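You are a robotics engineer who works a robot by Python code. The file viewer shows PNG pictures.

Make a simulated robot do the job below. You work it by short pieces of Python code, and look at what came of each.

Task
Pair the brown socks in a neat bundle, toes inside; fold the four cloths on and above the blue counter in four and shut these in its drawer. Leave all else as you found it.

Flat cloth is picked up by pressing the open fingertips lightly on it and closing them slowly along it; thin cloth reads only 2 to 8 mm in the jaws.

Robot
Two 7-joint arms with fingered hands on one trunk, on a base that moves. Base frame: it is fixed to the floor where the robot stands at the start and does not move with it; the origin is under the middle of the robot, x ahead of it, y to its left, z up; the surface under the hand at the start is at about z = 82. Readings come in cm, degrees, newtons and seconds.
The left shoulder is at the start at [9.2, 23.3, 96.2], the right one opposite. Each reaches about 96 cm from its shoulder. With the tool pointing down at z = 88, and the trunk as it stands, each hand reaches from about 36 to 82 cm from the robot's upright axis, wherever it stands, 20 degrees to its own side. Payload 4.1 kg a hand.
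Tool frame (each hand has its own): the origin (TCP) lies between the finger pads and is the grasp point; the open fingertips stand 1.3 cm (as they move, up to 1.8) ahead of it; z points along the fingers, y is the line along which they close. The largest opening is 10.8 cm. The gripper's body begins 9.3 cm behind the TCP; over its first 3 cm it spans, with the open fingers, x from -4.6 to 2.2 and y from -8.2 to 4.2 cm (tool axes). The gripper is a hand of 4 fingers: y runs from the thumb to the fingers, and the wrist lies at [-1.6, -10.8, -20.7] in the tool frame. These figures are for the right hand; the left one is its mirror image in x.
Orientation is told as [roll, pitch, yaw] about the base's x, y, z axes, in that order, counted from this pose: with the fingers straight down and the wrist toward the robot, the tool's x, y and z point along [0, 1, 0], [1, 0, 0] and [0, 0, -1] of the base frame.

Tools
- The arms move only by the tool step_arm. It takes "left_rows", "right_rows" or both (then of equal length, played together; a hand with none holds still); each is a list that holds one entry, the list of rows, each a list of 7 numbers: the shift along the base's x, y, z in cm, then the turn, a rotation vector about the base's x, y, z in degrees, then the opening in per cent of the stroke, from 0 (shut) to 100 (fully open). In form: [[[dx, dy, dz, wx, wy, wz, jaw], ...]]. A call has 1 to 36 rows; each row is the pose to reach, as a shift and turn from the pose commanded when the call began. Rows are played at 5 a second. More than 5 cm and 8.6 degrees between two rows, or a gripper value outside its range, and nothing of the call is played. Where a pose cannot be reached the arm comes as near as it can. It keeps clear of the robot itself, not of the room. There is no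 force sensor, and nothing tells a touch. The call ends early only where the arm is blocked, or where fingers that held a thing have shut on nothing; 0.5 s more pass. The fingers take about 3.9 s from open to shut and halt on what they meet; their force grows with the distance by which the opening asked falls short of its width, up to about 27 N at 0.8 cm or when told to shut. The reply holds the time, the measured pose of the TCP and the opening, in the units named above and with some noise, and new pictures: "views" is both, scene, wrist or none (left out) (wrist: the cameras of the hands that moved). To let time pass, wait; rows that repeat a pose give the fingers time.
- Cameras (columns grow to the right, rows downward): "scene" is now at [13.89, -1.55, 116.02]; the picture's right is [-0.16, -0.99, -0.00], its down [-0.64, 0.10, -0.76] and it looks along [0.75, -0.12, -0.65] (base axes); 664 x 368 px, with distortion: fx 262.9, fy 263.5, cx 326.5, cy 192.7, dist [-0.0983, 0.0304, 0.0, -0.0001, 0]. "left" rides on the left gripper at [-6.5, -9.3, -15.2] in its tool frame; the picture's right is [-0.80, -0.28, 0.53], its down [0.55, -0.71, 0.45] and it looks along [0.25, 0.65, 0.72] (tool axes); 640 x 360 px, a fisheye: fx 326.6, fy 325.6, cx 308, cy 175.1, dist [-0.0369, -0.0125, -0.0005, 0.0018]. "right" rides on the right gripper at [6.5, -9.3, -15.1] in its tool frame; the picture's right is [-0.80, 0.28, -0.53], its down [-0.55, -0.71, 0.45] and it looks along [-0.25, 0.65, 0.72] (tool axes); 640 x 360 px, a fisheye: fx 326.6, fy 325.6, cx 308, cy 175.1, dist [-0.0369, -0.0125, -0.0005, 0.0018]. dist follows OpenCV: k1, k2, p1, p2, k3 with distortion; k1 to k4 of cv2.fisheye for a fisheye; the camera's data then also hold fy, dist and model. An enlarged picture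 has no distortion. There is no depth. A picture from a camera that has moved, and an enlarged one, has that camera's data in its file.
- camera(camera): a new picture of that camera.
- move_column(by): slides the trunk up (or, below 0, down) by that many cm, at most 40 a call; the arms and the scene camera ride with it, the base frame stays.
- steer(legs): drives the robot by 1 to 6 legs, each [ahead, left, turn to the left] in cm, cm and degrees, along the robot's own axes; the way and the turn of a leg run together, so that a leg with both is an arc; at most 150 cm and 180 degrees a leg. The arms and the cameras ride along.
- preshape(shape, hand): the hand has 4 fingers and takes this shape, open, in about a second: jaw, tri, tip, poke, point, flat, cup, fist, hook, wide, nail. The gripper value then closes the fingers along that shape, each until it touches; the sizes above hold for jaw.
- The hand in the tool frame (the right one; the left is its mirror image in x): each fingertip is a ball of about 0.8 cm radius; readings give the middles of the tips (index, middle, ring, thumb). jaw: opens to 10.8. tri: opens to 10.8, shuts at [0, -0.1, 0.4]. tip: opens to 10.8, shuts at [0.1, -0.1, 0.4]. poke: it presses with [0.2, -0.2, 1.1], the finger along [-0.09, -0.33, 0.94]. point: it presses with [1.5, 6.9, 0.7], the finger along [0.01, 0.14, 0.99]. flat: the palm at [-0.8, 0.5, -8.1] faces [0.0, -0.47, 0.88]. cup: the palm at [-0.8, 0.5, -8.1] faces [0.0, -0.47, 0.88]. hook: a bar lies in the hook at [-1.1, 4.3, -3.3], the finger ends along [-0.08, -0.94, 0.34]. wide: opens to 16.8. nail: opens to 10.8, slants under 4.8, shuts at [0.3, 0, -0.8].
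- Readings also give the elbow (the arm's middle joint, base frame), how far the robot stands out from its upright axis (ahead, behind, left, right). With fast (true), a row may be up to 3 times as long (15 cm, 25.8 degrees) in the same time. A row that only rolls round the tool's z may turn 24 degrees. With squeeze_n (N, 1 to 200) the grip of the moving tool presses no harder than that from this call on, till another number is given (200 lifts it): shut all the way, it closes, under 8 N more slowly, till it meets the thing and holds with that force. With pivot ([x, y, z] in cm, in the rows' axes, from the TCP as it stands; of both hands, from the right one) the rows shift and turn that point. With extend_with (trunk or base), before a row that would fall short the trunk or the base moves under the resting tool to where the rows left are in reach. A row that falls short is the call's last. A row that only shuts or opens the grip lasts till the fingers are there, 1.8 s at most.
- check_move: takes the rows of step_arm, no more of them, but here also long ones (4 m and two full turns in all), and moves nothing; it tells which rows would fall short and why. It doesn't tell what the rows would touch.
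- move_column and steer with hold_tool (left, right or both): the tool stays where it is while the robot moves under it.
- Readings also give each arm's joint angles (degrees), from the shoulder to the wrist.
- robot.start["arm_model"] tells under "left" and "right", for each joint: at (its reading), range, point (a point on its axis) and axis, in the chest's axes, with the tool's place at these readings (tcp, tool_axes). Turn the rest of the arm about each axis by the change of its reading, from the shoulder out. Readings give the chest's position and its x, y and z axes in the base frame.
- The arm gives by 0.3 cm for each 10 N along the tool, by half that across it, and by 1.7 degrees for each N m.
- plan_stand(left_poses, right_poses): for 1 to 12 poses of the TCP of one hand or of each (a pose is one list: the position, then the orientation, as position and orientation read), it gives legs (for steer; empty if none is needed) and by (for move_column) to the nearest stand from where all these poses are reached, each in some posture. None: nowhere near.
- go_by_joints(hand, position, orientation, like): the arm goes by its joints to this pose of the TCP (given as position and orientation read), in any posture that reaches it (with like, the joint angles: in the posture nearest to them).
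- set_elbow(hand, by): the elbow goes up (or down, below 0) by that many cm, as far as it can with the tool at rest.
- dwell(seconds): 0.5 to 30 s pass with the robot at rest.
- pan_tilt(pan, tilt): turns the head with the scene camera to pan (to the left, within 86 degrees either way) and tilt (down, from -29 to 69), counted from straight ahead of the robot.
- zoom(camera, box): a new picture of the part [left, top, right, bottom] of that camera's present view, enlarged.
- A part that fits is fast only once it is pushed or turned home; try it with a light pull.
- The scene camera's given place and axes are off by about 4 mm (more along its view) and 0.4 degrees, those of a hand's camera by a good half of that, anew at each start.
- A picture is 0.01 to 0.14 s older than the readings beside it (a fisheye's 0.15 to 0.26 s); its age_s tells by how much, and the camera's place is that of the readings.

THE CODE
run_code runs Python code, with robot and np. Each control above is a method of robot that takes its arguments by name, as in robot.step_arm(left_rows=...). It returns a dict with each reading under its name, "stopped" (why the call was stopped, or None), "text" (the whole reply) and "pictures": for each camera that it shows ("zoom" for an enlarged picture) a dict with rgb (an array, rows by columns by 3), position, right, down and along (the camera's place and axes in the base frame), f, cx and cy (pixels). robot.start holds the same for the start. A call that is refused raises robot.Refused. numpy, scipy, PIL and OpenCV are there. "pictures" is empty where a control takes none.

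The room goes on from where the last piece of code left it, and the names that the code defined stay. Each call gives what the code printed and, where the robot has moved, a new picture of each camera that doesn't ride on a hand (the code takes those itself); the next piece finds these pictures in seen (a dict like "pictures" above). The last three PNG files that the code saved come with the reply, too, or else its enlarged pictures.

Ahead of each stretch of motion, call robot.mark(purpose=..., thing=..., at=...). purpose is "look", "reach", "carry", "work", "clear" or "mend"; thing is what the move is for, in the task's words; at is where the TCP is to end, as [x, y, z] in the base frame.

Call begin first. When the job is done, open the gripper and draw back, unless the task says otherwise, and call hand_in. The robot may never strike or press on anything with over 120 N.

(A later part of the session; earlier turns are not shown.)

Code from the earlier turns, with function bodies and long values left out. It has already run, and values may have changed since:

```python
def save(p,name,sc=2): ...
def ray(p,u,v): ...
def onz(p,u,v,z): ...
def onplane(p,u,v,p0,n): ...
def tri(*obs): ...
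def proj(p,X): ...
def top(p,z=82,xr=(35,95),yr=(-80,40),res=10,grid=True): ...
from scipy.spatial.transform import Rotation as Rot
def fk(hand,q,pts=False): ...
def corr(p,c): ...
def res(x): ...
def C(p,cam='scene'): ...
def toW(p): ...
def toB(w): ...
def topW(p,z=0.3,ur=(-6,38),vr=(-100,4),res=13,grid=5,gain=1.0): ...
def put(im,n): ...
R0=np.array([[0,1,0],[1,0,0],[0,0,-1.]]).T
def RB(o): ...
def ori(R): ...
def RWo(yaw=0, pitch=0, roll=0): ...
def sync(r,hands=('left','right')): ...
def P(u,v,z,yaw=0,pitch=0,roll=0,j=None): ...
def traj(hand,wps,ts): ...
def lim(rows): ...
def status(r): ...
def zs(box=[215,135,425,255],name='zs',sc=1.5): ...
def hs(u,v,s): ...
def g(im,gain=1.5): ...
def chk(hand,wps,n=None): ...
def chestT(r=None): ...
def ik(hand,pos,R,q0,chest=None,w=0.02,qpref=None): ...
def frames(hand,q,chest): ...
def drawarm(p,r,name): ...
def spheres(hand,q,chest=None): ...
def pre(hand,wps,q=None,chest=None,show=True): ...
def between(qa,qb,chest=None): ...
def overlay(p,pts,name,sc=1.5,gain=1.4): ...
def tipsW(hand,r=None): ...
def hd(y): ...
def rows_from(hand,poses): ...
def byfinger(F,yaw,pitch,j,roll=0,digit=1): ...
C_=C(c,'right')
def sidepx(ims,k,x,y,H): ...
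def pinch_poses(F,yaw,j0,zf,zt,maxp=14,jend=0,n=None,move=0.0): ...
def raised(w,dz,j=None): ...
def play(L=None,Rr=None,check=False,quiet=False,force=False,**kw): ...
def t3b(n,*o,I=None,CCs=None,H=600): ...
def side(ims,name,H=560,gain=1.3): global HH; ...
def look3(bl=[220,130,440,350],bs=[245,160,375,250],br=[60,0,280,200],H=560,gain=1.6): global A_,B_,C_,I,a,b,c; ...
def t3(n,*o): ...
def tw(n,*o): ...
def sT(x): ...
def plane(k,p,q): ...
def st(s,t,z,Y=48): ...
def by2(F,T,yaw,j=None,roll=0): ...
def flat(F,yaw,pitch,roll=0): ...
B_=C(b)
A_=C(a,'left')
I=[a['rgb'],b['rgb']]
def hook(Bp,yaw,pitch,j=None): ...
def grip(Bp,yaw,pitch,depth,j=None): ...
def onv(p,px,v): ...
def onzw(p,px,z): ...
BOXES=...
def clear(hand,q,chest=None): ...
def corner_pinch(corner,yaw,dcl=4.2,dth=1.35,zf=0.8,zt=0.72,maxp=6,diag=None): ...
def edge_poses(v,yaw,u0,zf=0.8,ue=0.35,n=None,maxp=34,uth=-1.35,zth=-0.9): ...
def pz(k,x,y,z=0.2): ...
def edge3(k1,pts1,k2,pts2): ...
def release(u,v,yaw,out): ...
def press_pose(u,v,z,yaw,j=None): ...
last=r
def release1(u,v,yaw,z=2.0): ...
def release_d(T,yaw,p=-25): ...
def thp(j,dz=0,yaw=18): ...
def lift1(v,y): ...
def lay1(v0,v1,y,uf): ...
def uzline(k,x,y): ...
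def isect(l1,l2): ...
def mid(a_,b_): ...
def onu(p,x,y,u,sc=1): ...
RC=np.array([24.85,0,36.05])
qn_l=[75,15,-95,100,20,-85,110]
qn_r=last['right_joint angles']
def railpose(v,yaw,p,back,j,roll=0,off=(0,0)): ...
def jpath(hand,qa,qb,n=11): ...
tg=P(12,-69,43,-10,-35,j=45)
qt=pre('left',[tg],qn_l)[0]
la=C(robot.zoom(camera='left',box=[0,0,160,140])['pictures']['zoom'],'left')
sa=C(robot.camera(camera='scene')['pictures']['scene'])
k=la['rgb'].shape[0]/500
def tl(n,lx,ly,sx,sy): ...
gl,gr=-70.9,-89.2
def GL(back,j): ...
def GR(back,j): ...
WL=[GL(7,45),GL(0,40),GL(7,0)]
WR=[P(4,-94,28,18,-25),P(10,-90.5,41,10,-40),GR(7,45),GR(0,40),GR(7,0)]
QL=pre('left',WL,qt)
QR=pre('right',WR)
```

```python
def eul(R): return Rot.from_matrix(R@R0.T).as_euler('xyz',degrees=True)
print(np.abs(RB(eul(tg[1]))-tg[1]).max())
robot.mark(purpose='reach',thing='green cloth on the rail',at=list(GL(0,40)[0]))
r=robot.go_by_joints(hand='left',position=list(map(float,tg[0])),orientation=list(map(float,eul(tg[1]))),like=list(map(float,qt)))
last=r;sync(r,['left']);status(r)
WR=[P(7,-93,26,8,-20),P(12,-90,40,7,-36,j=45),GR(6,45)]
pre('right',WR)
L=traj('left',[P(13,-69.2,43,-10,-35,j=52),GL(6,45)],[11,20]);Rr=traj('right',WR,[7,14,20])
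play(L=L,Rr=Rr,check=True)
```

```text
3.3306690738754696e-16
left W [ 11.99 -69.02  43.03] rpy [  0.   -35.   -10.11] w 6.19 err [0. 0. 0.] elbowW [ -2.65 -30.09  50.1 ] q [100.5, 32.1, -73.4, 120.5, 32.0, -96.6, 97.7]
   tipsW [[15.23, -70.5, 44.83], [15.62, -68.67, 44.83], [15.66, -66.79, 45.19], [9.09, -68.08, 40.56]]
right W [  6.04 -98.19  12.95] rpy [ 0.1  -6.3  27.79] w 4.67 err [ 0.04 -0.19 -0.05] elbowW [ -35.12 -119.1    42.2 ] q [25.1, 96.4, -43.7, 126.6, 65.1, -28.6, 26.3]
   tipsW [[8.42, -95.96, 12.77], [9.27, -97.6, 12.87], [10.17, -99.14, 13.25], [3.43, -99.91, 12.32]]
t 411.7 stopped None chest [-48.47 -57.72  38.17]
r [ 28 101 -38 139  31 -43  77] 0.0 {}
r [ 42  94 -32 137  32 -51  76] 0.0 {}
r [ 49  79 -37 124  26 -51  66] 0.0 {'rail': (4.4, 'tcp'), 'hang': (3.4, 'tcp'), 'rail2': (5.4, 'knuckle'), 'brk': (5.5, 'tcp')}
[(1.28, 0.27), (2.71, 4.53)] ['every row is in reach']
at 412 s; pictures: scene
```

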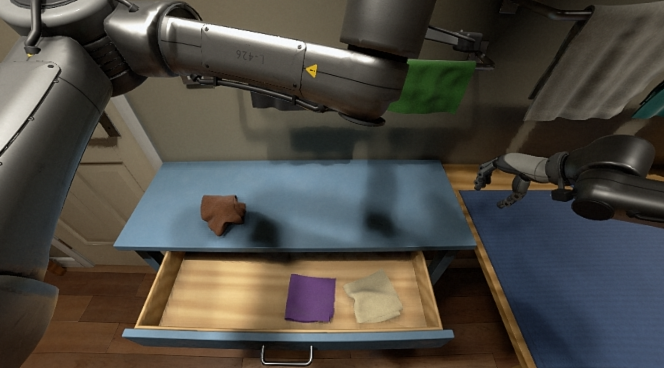

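```python
r=play(L=L,Rr=Rr)
look3(bl=[200,100,480,340],bs=[340,0,500,110],br=[140,100,420,340],gain=1.7)
```

```text
left W [ 21.25 -70.89  41.2 ] rpy [  1.4  -34.6   -9.71] w 4.9 err [ 0.04  0.01 -0.05] elbowW [ -2.07 -32.3   48.3 ] q [99.0, 28.2, -76.7, 102.9, 28.9, -84.5, 92.0]
   tipsW [[23.95, -72.23, 42.55], [24.24, -70.31, 42.75], [24.25, -68.59, 43.14], [18.8, -70.11, 39.03]]
right W [ 20.65 -89.41  40.68] rpy [ -4.   -41.3   10.39] w 4.75 err [ 0.05 -0.21 -0.09] elbowW [ -23.61 -115.75   36.8 ] q [46.8, 77.2, -33.0, 124.6, 26.8, -53.5, 63.0]
   tipsW [[23.28, -88.12, 42.38], [23.35, -89.95, 42.46], [23.44, -91.71, 42.91], [18.54, -90.13, 38.4]]
t 416.2 stopped None chest [-48.37 -57.7   38.19]
at 416 s; pictures: scene, a.png
```

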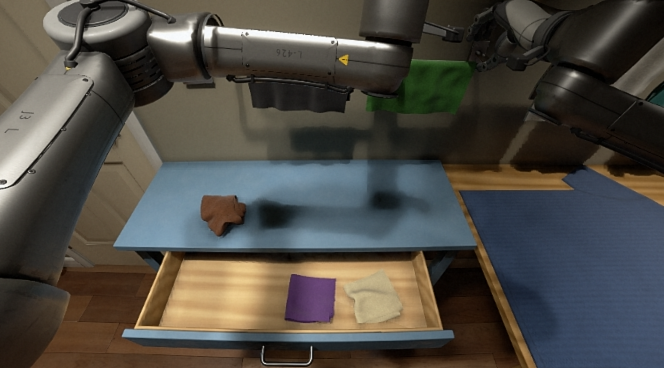

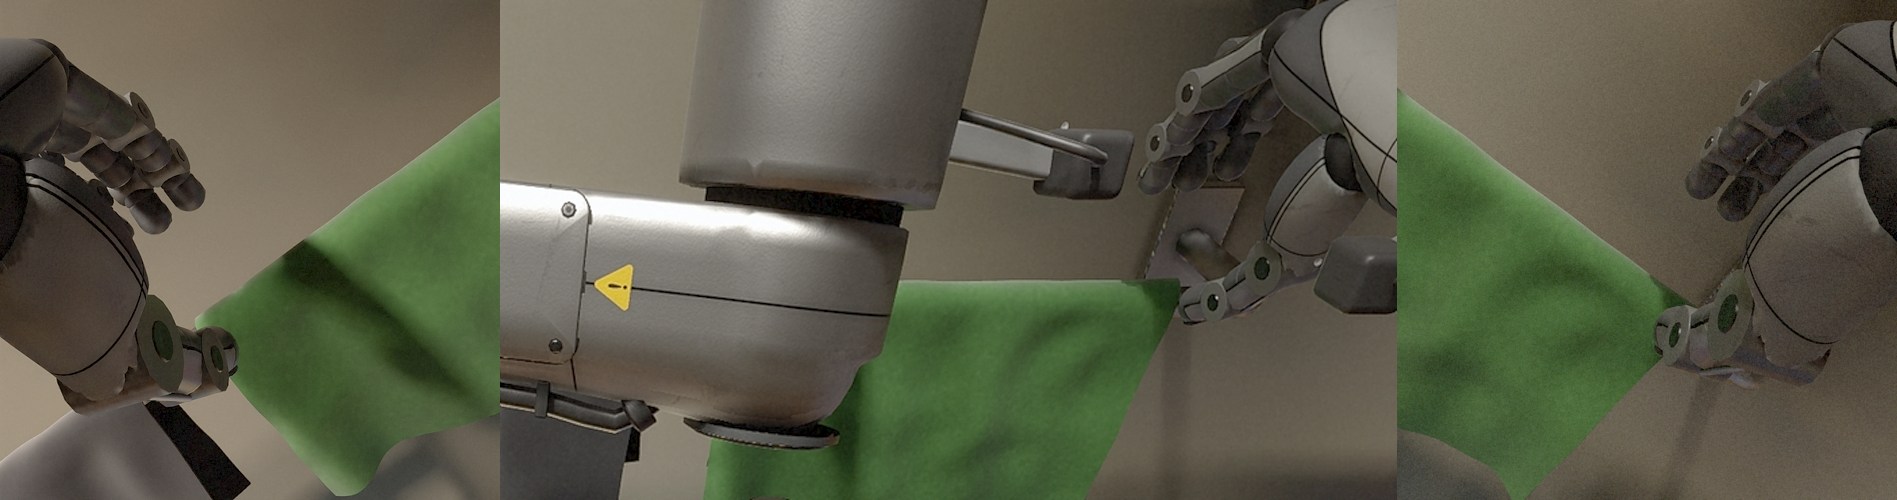

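```python
c_=RC[[0,2]]
print([round(float(np.cross(np.r_[l_[1],0],np.r_[c_-l_[0],0])[2]),2) for l_ in (uzline(0,300,240),uzline(0,498,98),uzline(2,1400,90),uzline(2,1640,268),uzline(1,1000,281))])
t3('TL',(0,197,320),(0,197,320)) if False else None
print(onu(A_,*sidepx(I,0,197,318,HH),24.9),onu(B_,*sidepx(I,1,1178,282,HH),24.9))
```

```text
[-1.06, -0.97, -0.94, -0.96, -1.09]
[ 24.9  -68.42  37.11] [ 24.9  -92.11  37.08]
at 416 s; pictures: none, as the robot has not moved
```

```python
L=traj('left',[GL(-0.15,36),GL(-0.15,11)],[8,14]);Rr=traj('right',[GR(-0.15,36),GR(-0.15,11)],[8,14])
r=play(L=L,Rr=Rr,squeeze_n=6)
for h in ('left','right'): print(np.linalg.norm(tipsW(h)[:,[0,2]]-c_,axis=1))
look3(bl=[240,150,420,320],bs=[340,0,500,110],br=[200,150,380,320],gain=1.9)
```

```text
left W [ 24.71 -70.9   36.2 ] rpy [  1.5  -34.5   -9.61] w 1.86 err [-0.02 -0.   -0.01] elbowW [ -1.51 -32.59  45.1 ] q [95.1, 26.4, -80.3, 97.3, 23.9, -79.0, 93.0]
   tipsW [[26.21, -71.95, 36.86], [26.28, -70.09, 36.81], [26.23, -68.38, 37.02], [23.58, -70.76, 35.09]]
right W [ 24.73 -89.39  36.16] rpy [ -4.   -41.8   10.79] w 2.05 err [ 0.01 -0.19 -0.04] elbowW [ -21.43 -114.05   32.7 ] q [44.9, 70.3, -35.3, 117.3, 20.4, -49.0, 61.0]
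   tipsW [[26.11, -88.35, 36.93], [26.47, -90.13, 36.97], [26.14, -91.86, 37.1], [23.57, -89.6, 34.69]]
t 422.3 stopped None chest [-48.38 -57.71  38.14]
[1.59 1.62 1.69 1.59]
[1.54 1.86 1.66 1.87]
at 423 s; pictures: scene, a.png
```

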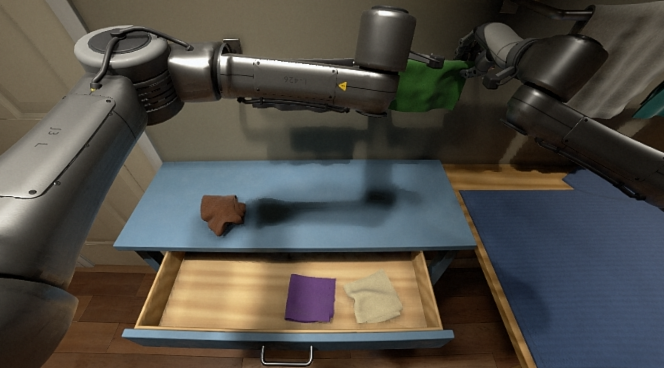

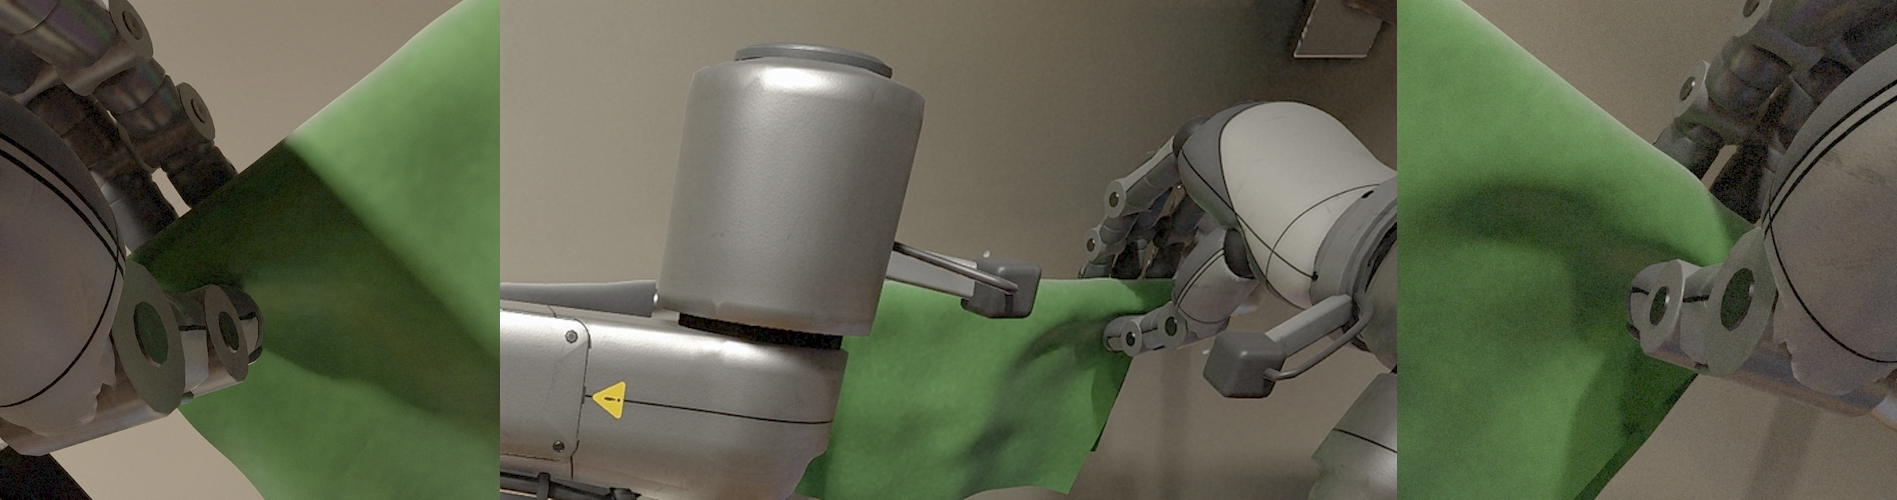

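```python
robot.mark(purpose='work',thing='pinch the green cloth up off the rail',at=list(GL(6,0)[0]))
bs=[-0.15,0.05,0.25,0.45,0.65,0.85,1.0]
r=play(L=rows_from('left',[GL(b_,0) for b_ in bs]),Rr=rows_from('right',[GR(b_,0) for b_ in bs]))
for h in ('left','right'): print(np.linalg.norm(tipsW(h)[:,[0,2]]-c_,axis=1))
look3(bl=[240,150,420,320],bs=[340,0,500,110],br=[200,150,380,320],gain=1.9)
```

```text
left W [ 23.98 -70.92  37.23] rpy [  1.5  -34.6   -9.71] w 1.56 err [-0.09 -0.02  0.07] elbowW [ -1.61 -32.57  45.6 ] q [95.7, 26.7, -79.4, 98.3, 24.8, -80.0, 92.6]
   tipsW [[25.05, -71.97, 37.64], [25.43, -70.11, 37.77], [25.33, -68.4, 37.96], [23.24, -70.86, 36.58]]
right W [ 23.84 -89.31  37.14] rpy [ -4.1  -41.8   10.89] w 1.41 err [-0.11 -0.11  0.09] elbowW [ -21.8 -114.4   33.4] q [45.2, 71.5, -34.8, 118.8, 21.6, -49.9, 61.2]
   tipsW [[24.84, -88.35, 37.59], [25.36, -89.99, 38.01], [24.99, -91.94, 38.0], [23.28, -89.38, 36.34]]
t 424.5 stopped None chest [-48.49 -57.7   38.14]
[1.6  1.81 1.97 1.7 ]
[1.54 2.03 1.96 1.59]
at 426 s; pictures: scene, a.png
```

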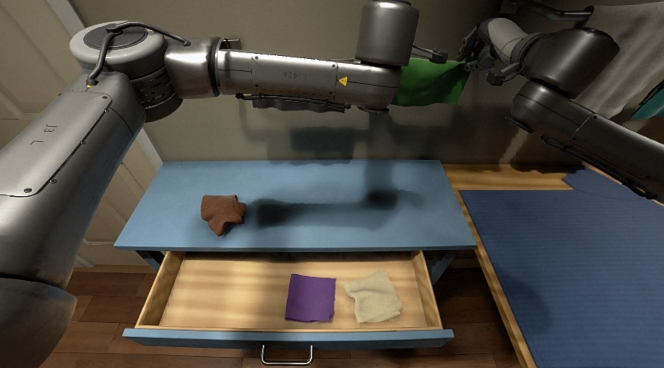

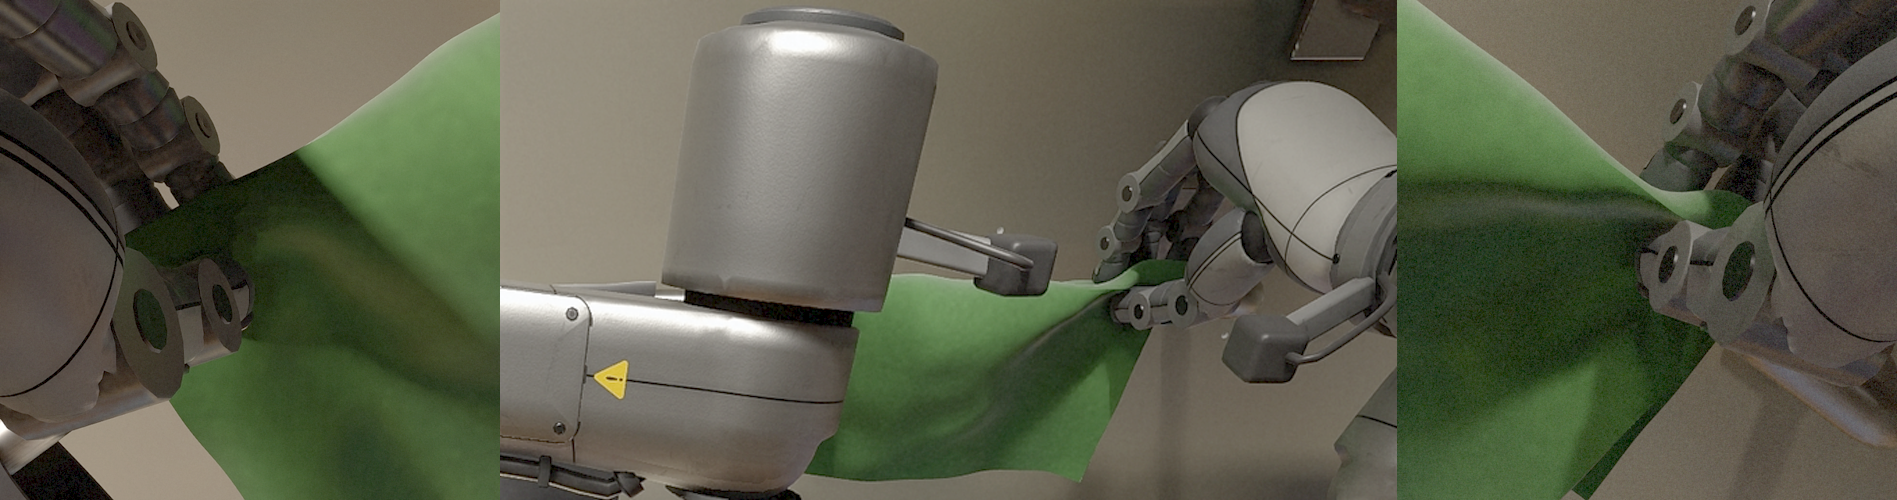

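```python
bs=[1.08,1.15,1.22,1.3,1.37,1.44,1.5,1.56]
r=play(L=rows_from('left',[GL(b_,0) for b_ in bs]),Rr=rows_from('right',[GR(b_,0) for b_ in bs]),squeeze_n=8)
for h in ('left','right'): print(np.linalg.norm(tipsW(h)[:,[0,2]]-c_,axis=1),np.linalg.norm(tipsW(h)[:3]-tipsW(h)[3],axis=1)-1.6)
look3(bl=[240,150,420,320],bs=[340,0,500,110],br=[200,150,380,320],gain=1.9)
```

```text
left W [ 23.79 -70.91  37.58] rpy [  1.5  -34.5   -9.61] w 0.53 err [ 0.04 -0.01 -0.03] elbowW [ -1.61 -32.57  45.9 ] q [96.0, 26.8, -79.1, 98.8, 25.1, -80.7, 92.5]
   tipsW [[24.62, -71.95, 37.7], [24.87, -70.09, 37.81], [24.71, -68.37, 37.96], [23.44, -71.04, 37.11]]
right W [ 23.59 -89.33  37.5 ] rpy [ -4.   -41.7   10.89] w 0.3 err [ 0.01 -0.13  0.03] elbowW [ -22.02 -114.57   33.8 ] q [45.3, 72.1, -34.5, 119.5, 22.2, -50.3, 61.3]
   tipsW [[24.35, -88.32, 37.68], [24.73, -90.09, 37.94], [24.34, -91.87, 37.83], [23.19, -89.34, 36.84]]
t 429.4 stopped None chest [-48.37 -57.69  38.14]
[1.66 1.76 1.91 1.76] [0.01 0.26 1.48]
[1.71 1.9  1.85 1.84] [0.16 0.44 1.35]
at 430 s; pictures: scene, a.png
```

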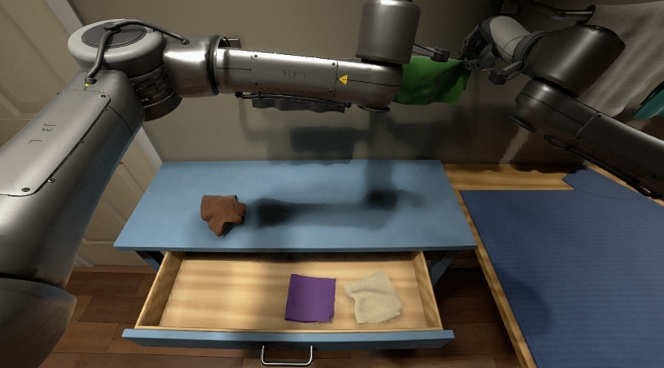

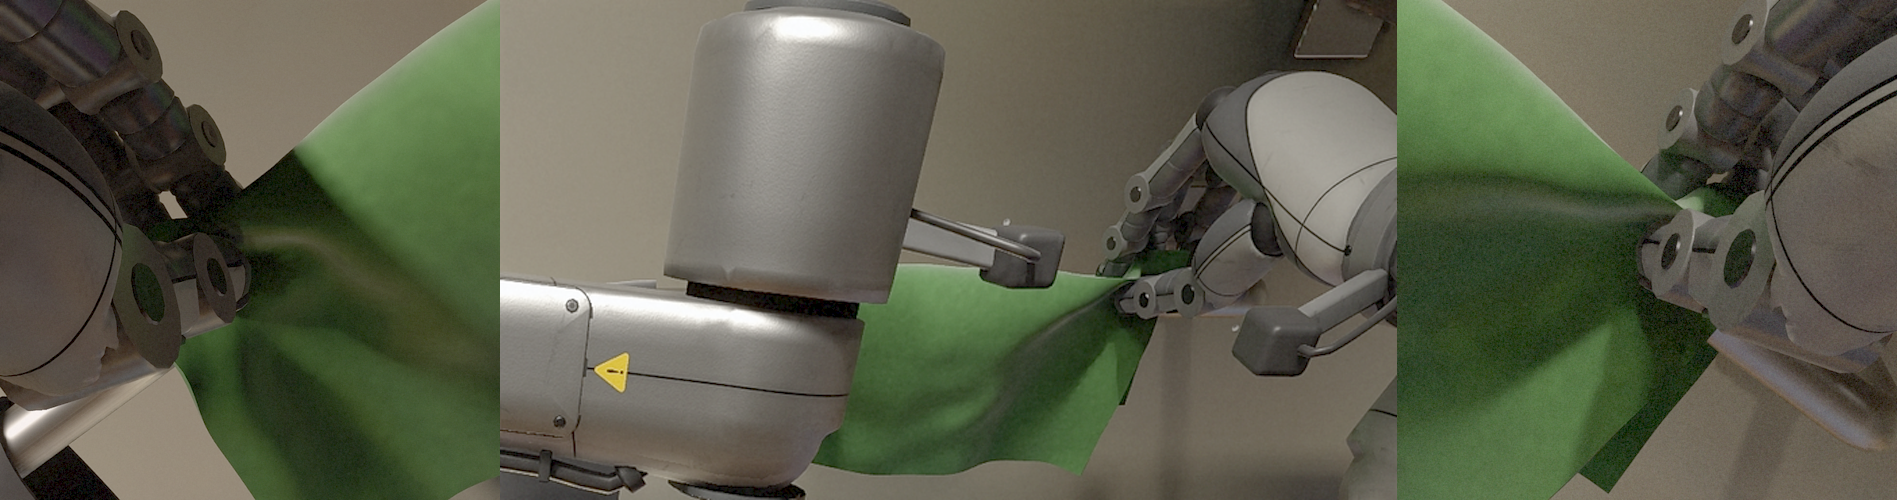

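```python
robot.mark(purpose='carry',thing='green cloth from the rail to the counter',at=list(toB([8,-80,1.7])))
WL=[raised(GL(4,0),1.5)];WR=[raised(GR(4,0),1.5)]
r=play(L=traj('left',WL,[7]),Rr=traj('right',WR,[7]))
for h in ('left','right'): print(np.linalg.norm(tipsW(h)[:3]-tipsW(h)[3],axis=1)-1.6)
look3(bl=[240,150,420,320],bs=[340,0,500,110],br=[200,150,380,320],gain=1.9)
```

```text
left W [ 22.44 -70.85  41.08] rpy [  1.5  -34.5   -9.71] w 0.38 err [ 0.08  0.05 -0.03] elbowW [ -2.09 -32.4   48.2 ] q [99.1, 28.0, -77.1, 100.7, 28.9, -82.8, 91.3]
   tipsW [[23.28, -71.84, 41.28], [23.52, -70.03, 41.31], [23.23, -68.25, 41.46], [22.08, -70.98, 40.61]]
right W [ 21.97 -89.29  40.77] rpy [ -4.1  -41.7   10.89] w 0.23 err [ 0.03 -0.09 -0.01] elbowW [ -22.73 -115.27   36.5 ] q [48.2, 75.8, -34.0, 122.3, 26.7, -52.3, 61.8]
   tipsW [[22.78, -88.34, 40.91], [22.95, -90.15, 41.26], [22.66, -91.9, 41.0], [21.66, -89.23, 40.25]]
t 431.9 stopped None chest [-48.35 -57.69  38.12]
[0.03 0.26 1.48]
[-0.02  0.28  1.35]
at 433 s; pictures: scene, a.png
```

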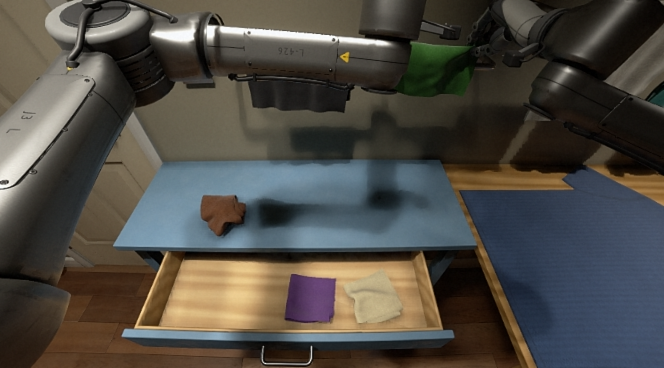

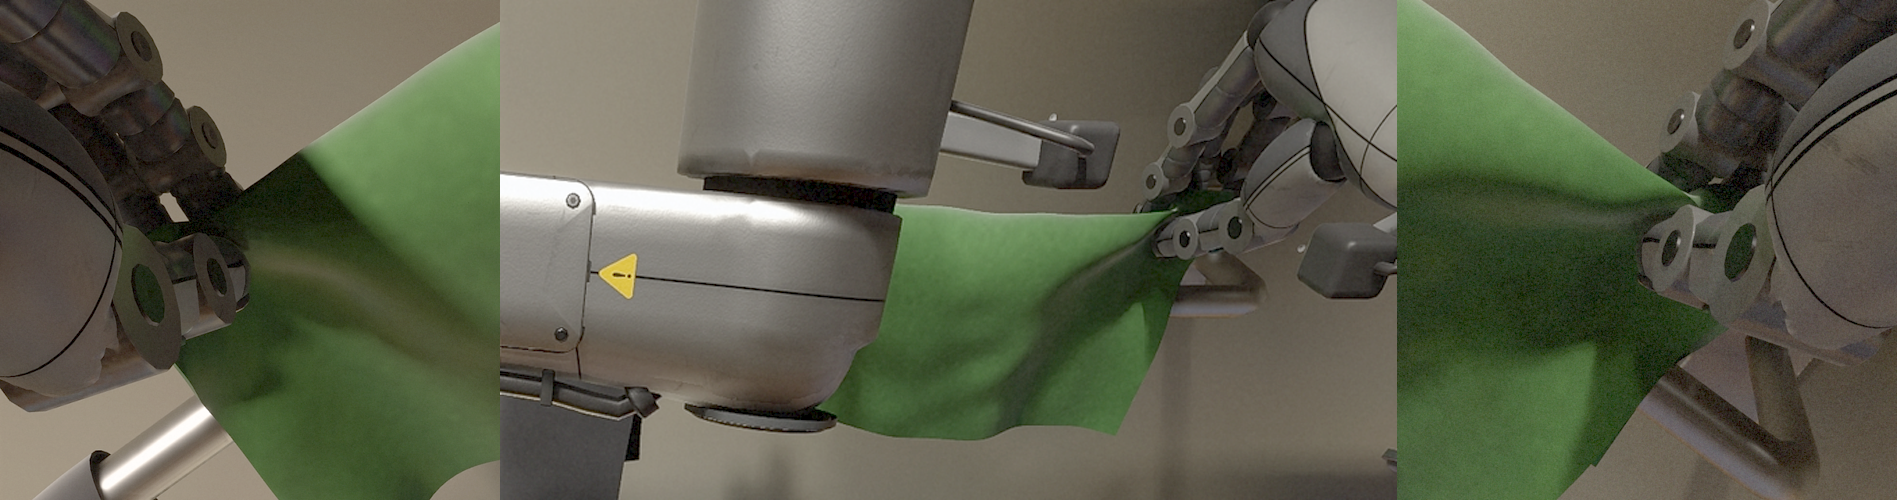

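```python
def HP(u,v,z,p,sg,j=None,yaw=8,roll=3.5):
    R=RWo(0,p,0)@Rot.from_euler('z',sg*yaw,degrees=True).as_matrix()@Rot.from_euler('y',-sg*roll,degrees=True).as_matrix()
    return [toB([u,v,z]),R,j]
def two(u,vc,z,p,half=9.2,j=None): return HP(u,vc+half,z,p,1,j),HP(u,vc-half,z,p,-1,j)
path=[(19.5,-80,46.5,-38),(14.5,-79,47.5,-36),(12.5,-74,40,-32),(14,-66,26,-30),(19,-63,14.5,-30)]
WL,WR=zip(*[two(*p_) for p_ in path])
ext=[two(8,-63,1.8,-24)]
QL=pre('left',list(WL)+[ext[0][0]]);QR=pre('right',list(WR)+[ext[0][1]]);print([between(a_,b_) for a_,b_ in zip(QL,QR)])
ts=[5,10,16,23,30]
L=traj('left',WL,ts);Rr=traj('right',WR,ts);play(L=L,Rr=Rr,check=True)
```

```text
l [103  29 -74 104  30 -88  90] 0.0 {}
l [104  31 -72 112  35 -94  92] 0.0 {}
l [ 98  37 -75 124  33 -96  98] 0.0 {}
l [ 83  45 -86 129  15 -88 102] 0.0 {}
l [ 73  45 -94 116   1 -74 105] 0.0 {'hang': (3.7, 'knuckle')}
l [  62   40 -103  120  -10  -83  113] 0.0 {'top': (2.8, 'thumb')}
r [ 55  78 -30 123  43 -60  55] 0.0 {}
r [ 55  83 -26 131  48 -64  59] 0.0 {}
r [ 53  77 -32 139  39 -72  67] 0.0 {}
r [ 47  59 -49 136  14 -78  71] 0.0 {}
r [ 42  49 -58 119  -2 -67  74] 0.0 {'hang': (3.7, 'knuckle')}
r [ 29  49 -67 124 -16 -67  82] 0.0 {'top': (2.8, 'thumb')}
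[(5.4, 'cam', 'cam'), (5.4, 'cam', 'cam'), (5.4, 'cam', 'cam'), (5.4, 'cam', 'cam'), (5.4, 'cam', 'cam'), (5.4, 'cam', 'cam')]
[(2.54, 0.84), (2.54, 1.01)] ['every row is in reach']
at 433 s; pictures: scene
```

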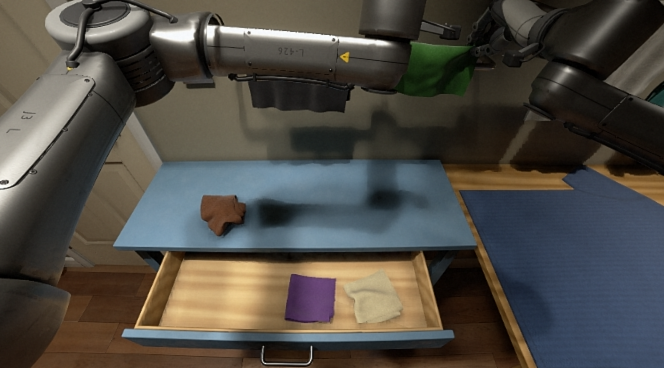

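```python
path[-1]=(17.8,-63,14.5,-30);WL,WR=zip(*[two(*p_) for p_ in path])
L=traj('left',WL,ts);Rr=traj('right',WR,ts)
r=play(L=L,Rr=Rr)
look3(bl=[200,100,520,360],bs=[290,110,430,240],br=[120,100,440,360],gain=1.7)
```

```text
left W [ 17.8  -53.87  14.49] rpy [  1.3  -29.6   -9.41] w 0.46 err [-0.   -0.07 -0.01] elbowW [ -6.39 -16.4   32.5 ] q [70.2, 44.6, -90.7, 118.2, 0.1, -77.0, 102.4]
   tipsW [[18.66, -54.86, 14.61], [18.8, -53.01, 14.6], [18.61, -51.27, 14.83], [17.4, -53.99, 14.05]]
right W [ 17.78 -72.42  14.5 ] rpy [ -1.2  -30.1    9.29] w 0.0 err [-0.02 -0.22  0.  ] elbowW [ -17.07 -106.41   21.6 ] q [41.7, 50.6, -59.2, 122.1, -3.3, -67.5, 76.1]
   tipsW [[18.6, -71.39, 14.48], [18.83, -73.11, 14.59], [18.45, -75.09, 14.54], [17.31, -72.47, 13.93]]
t 440.3 stopped None chest [-48.38 -57.54  38.29]
at 441 s; pictures: scene, a.png
```

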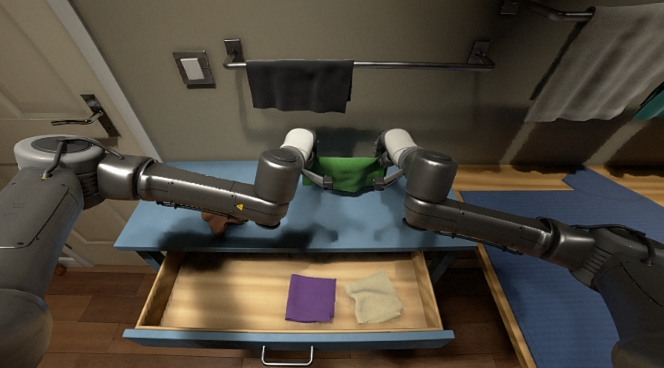

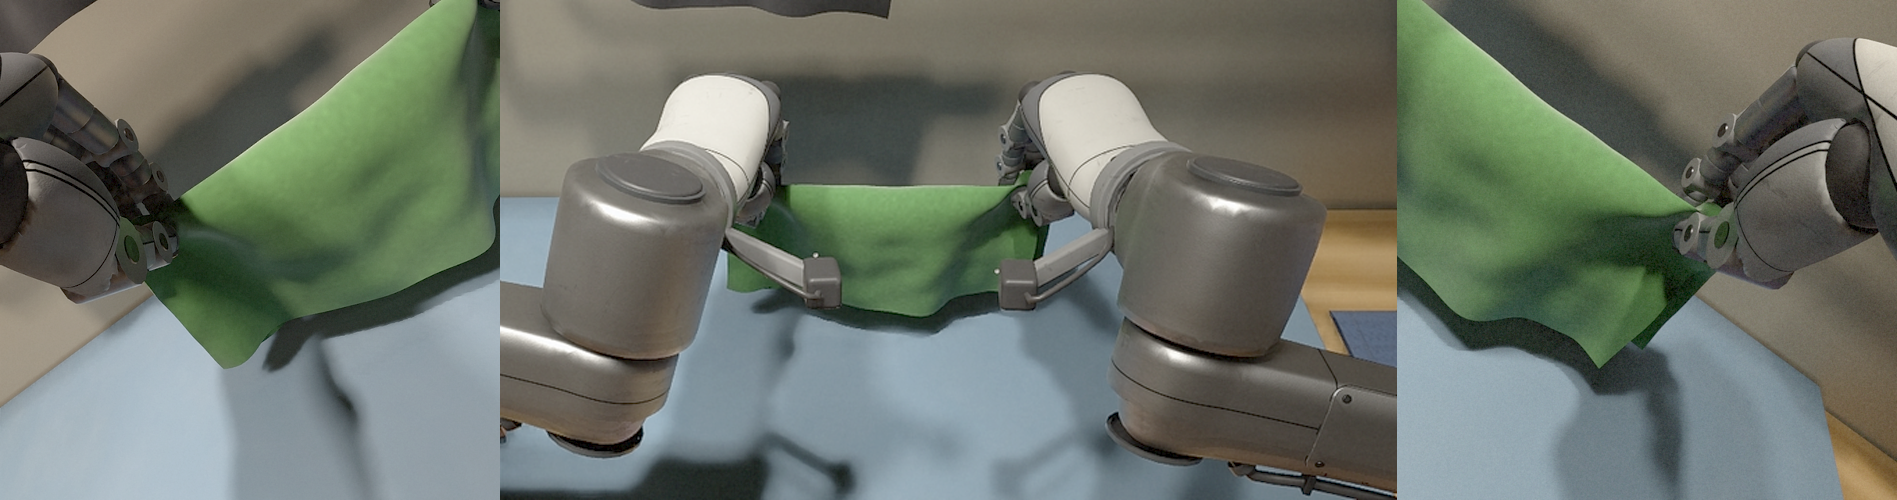

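```python
path=[(16.2,-63,11.8,-30),(10.2,-63,6.6,-29)];WL,WR=zip(*[two(*p_) for p_ in path])
r=play(L=traj('left',WL,[4,12]),Rr=traj('right',WR,[4,12]))
look3(bl=[200,60,520,360],bs=[290,140,430,250],br=[120,60,440,360],gain=1.7)
```

```text
left W [ 10.25 -53.8    6.59] rpy [  1.1  -28.6   -9.31] w 0.46 err [ 0.05  0.   -0.01] elbowW [ -8.32 -16.42  26.3 ] q [61.3, 41.6, -97.0, 122.1, -11.5, -84.4, 106.6]
   tipsW [[11.12, -54.78, 6.69], [11.25, -52.94, 6.69], [11.07, -51.2, 6.92], [9.85, -53.92, 6.15]]
right W [ 10.18 -72.37   6.58] rpy [ -0.8  -28.6    8.99] w 0.0 err [-0.02 -0.17 -0.02] elbowW [ -22.94 -107.16   16.5 ] q [29.8, 49.6, -63.4, 125.8, -16.8, -68.1, 79.7]
   tipsW [[11.01, -71.34, 6.54], [11.19, -73.11, 6.65], [10.85, -75.04, 6.6], [9.7, -72.41, 6.02]]
t 443.6 stopped None chest [-48.44 -57.52  38.2 ]
at 444 s; pictures: scene, a.png
```

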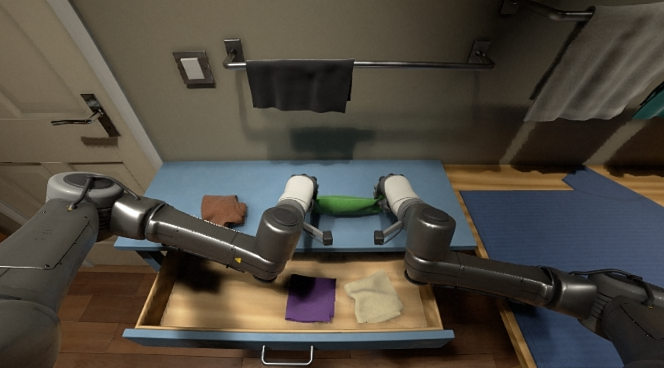

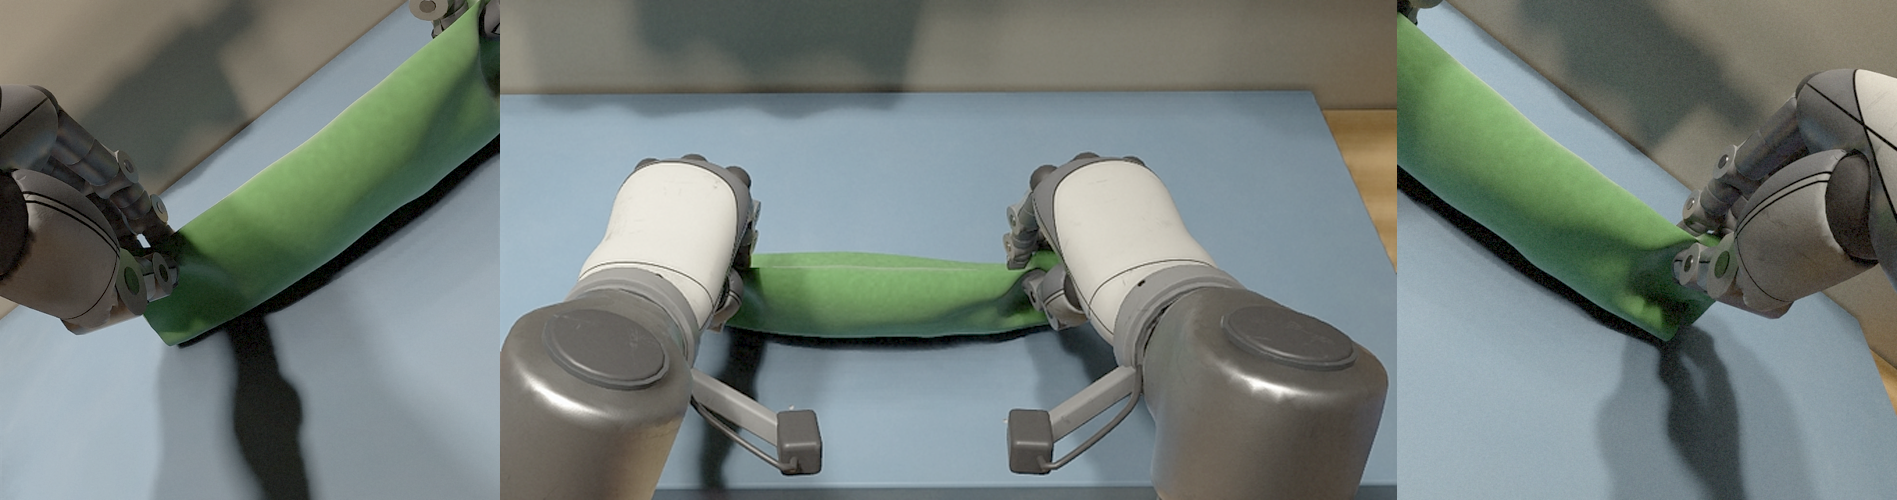

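```python
WL,WR=zip(*[two(4.6,-63,1.7,-25)])
r=play(L=traj('left',WL,[8]),Rr=traj('right',WR,[8]))
look3(bl=[200,60,520,360],bs=[290,160,430,260],br=[120,60,440,360],gain=1.7)
put(np.hstack([topW(x,z=0.4,ur=(-3,22),vr=(-80,-46),res=18,gain=1.6) for x in (A_,B_,C_)]),'t')
```

```text
left W [  4.63 -53.79   1.64] rpy [  0.4  -24.6   -8.91] w 0.46 err [ 0.03  0.01 -0.06] elbowW [ -9.87 -16.69  22.7 ] q [56.2, 39.4, -101.1, 124.0, -14.8, -88.2, 108.5]
   tipsW [[5.5, -54.78, 1.68], [5.63, -52.94, 1.67], [5.47, -51.19, 1.91], [4.2, -53.92, 1.23]]
right W [  4.61 -72.37   1.72] rpy [  0.1  -24.8    8.59] w 0.0 err [ 0.01 -0.17  0.02] elbowW [ -26.85 -107.59   14.3 ] q [22.9, 49.2, -66.3, 127.7, -21.8, -68.8, 81.1]
   tipsW [[5.44, -71.35, 1.63], [5.63, -73.12, 1.72], [5.28, -75.04, 1.68], [4.1, -72.42, 1.19]]
t 445.8 stopped None chest [-48.5  -57.53  38.23]
at 446 s; pictures: scene, a.png, t.png
```

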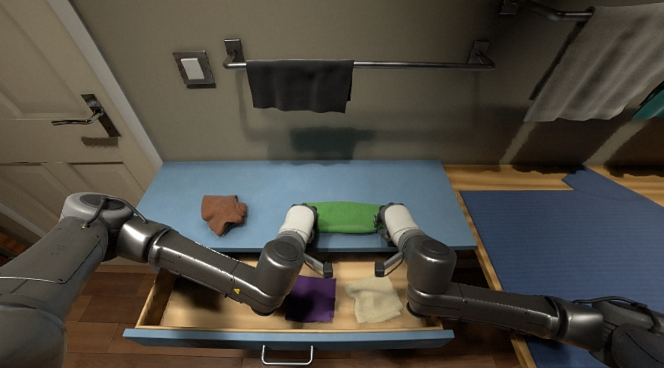

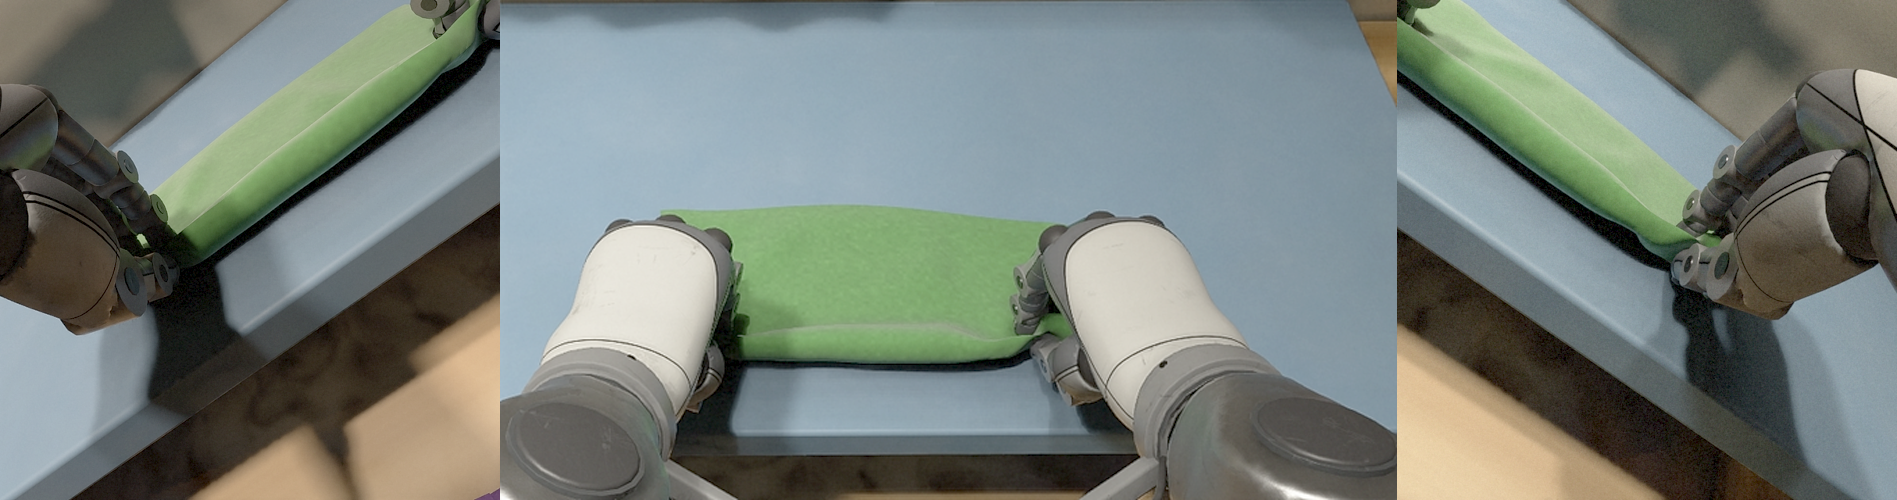

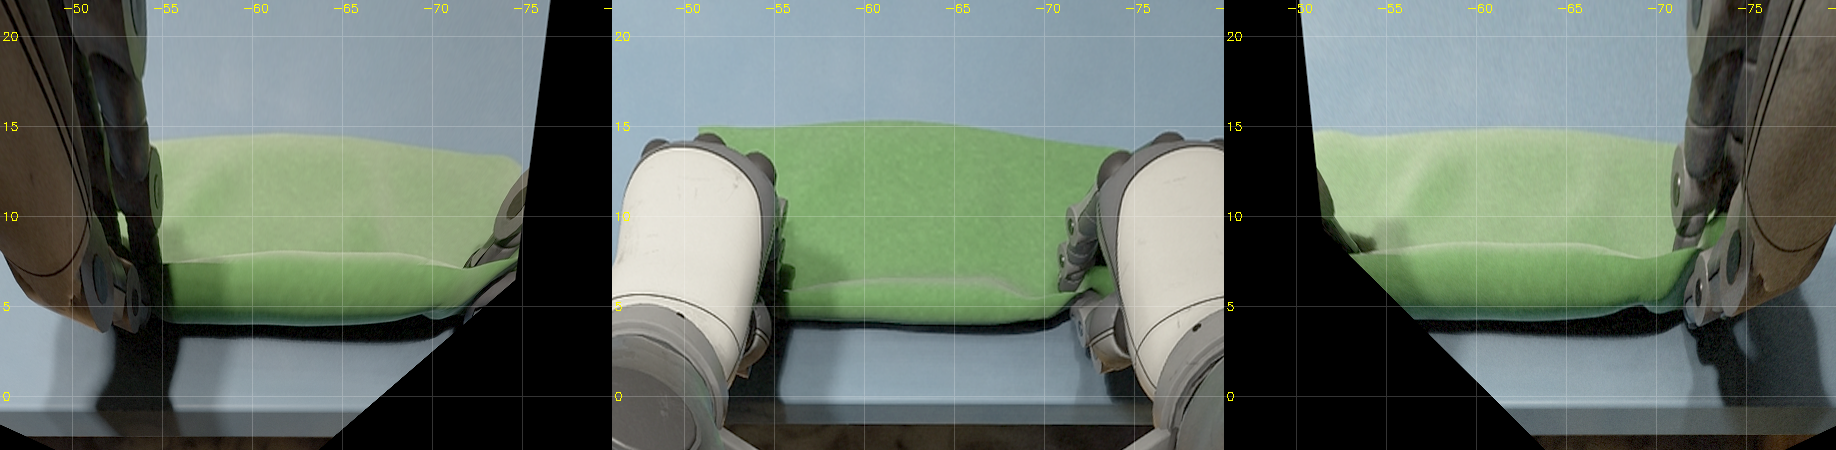

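```python
def rel2(T,yaw,p=-25):
    T=np.array(T,float);d=np.r_[hd(yaw),0]
    return [byfinger(T-d*0.9,yaw,p+1,12,digit=-1),byfinger(T-d*3.0+[0,0,0.1],yaw,p+4,30,digit=-1),byfinger(T-d*3.6+[0,0,3.6],yaw,p+9,44,digit=-1)]
WL=rel2([4.1,-53.8,1.3],-9)+[P(6,-55,10,-40,-6,j=62)];WR=rel2([4.1,-72.2,1.3],9)+[P(4,-84,12.5,28,-7,j=44)]
QL=pre('left',WL);QR=pre('right',WR);print([between(a_,b_) for a_,b_ in zip(QL,QR)])
robot.mark(purpose='clear',thing='green cloth',at=list(WL[-1][0]))
r=play(L=traj('left',WL,[4,8,12,19]),Rr=traj('right',WR,[4,8,12,19]))
look3(bl=[220,60,560,360],bs=[290,160,430,260],br=[40,0,380,300],gain=1.5)
put(np.hstack([topW(x,z=0.4,ur=(-3,22),vr=(-80,-46),res=18,gain=1.5) for x in (A_,B_,C_)]),'t')
```

```text
l [  57   40 -101  125  -13  -88  108] 0.0 {'top': (3.2, 'thumb')}
l [  57   40 -100  127  -10  -89  107] 0.0 {'top': (4.0, 'thumb')}
l [ 62  42 -96 132   2 -90 105] 0.0 {}
l [ 70  52 -89 129  28 -55  73] 0.0 {}
r [ 23  49 -66 128 -20 -69  80] 0.0 {'top': (3.2, 'thumb')}
r [ 24  50 -66 131 -16 -72  78] 0.0 {'top': (4.0, 'thumb')}
r [ 28  50 -62 136  -3 -80  74] 0.0 {}
r [ 31  81 -49 138  39 -49  50] 0.0 {}
[(5.4, 'cam', 'cam'), (5.6, 'cam', 'cam'), (5.3, 'cam', 'cam'), (21.9, 'knuckle', 'knuckle')]
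left W [  5.97 -55.     9.99] rpy [  0.2   -5.9  -39.91] w 6.65 err [-0.03 -0.   -0.01] elbowW [ -8.04 -12.52  37.  ] q [74.4, 53.0, -93.9, 129.7, 25.5, -52.9, 77.4]
   tipsW [[8.6, -58.3, 10.04], [9.77, -56.89, 10.0], [10.93, -55.58, 10.39], [3.07, -52.13, 9.25]]
right W [  3.97 -84.2   12.43] rpy [ 0.2  -7.5  27.99] w 4.56 err [-0.03 -0.2  -0.07] elbowW [ -29.27 -117.84   36.  ] q [35.1, 83.8, -55.0, 138.8, 36.1, -45.1, 54.6]
   tipsW [[6.35, -81.96, 12.46], [7.17, -83.65, 12.4], [8.01, -85.14, 12.74], [1.35, -85.89, 11.69]]
t 450.6 stopped None chest [-48.46 -57.59  38.28]
at 451 s; pictures: scene, a.png, t.png
```

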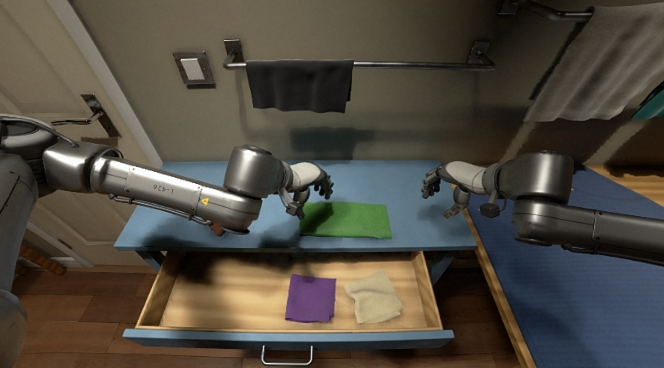

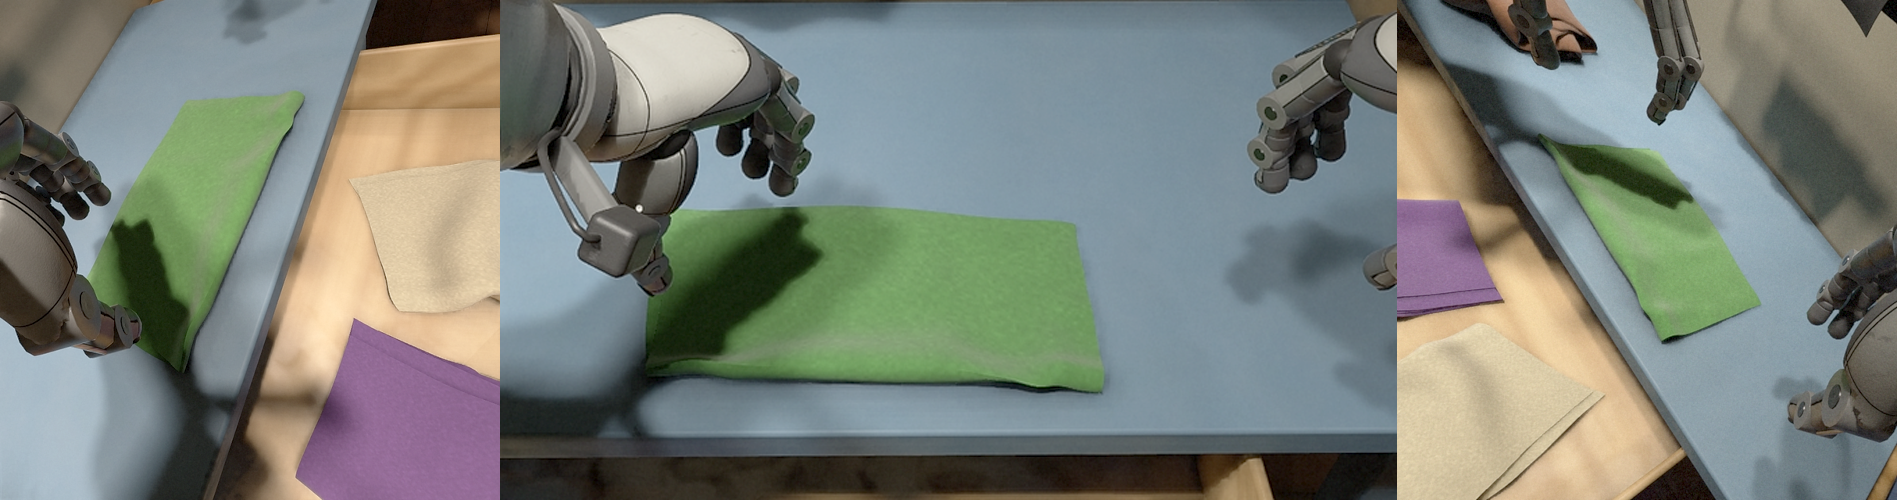

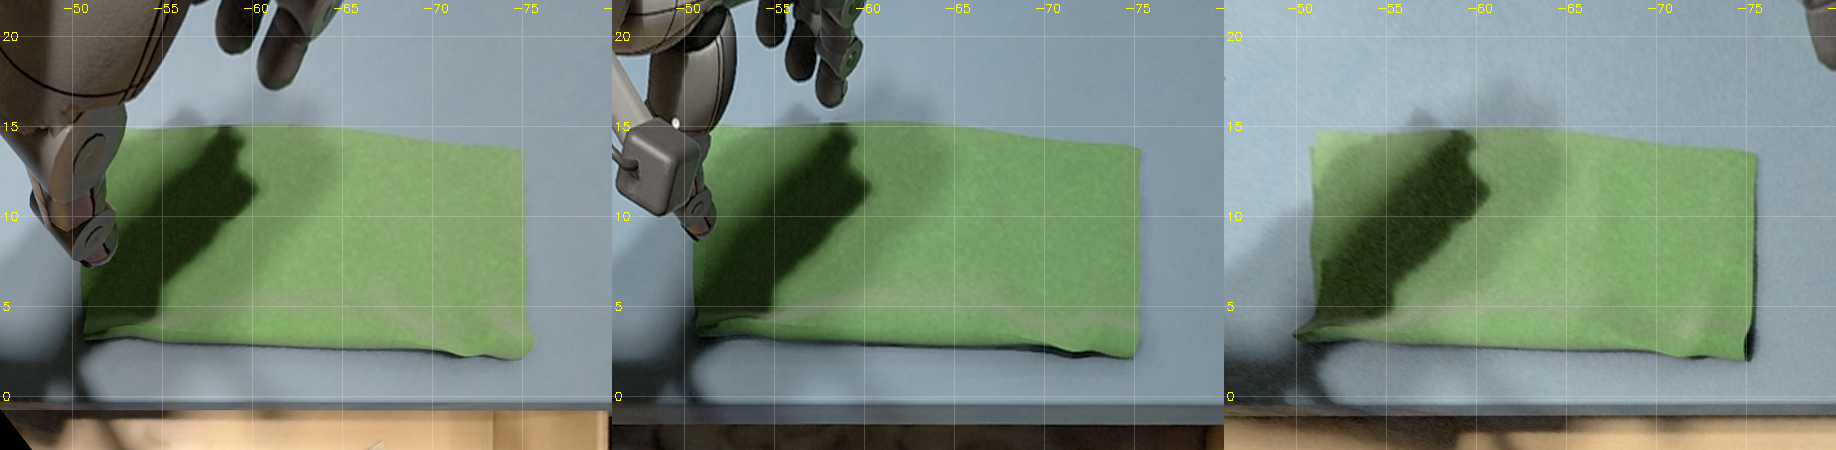

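```python
look3(bl=[330,110,440,150],bs=[296,195,330,240],br=[200,160,300,220],gain=1.5,H=640)
```

```text
at 451 s; pictures: a.png
```

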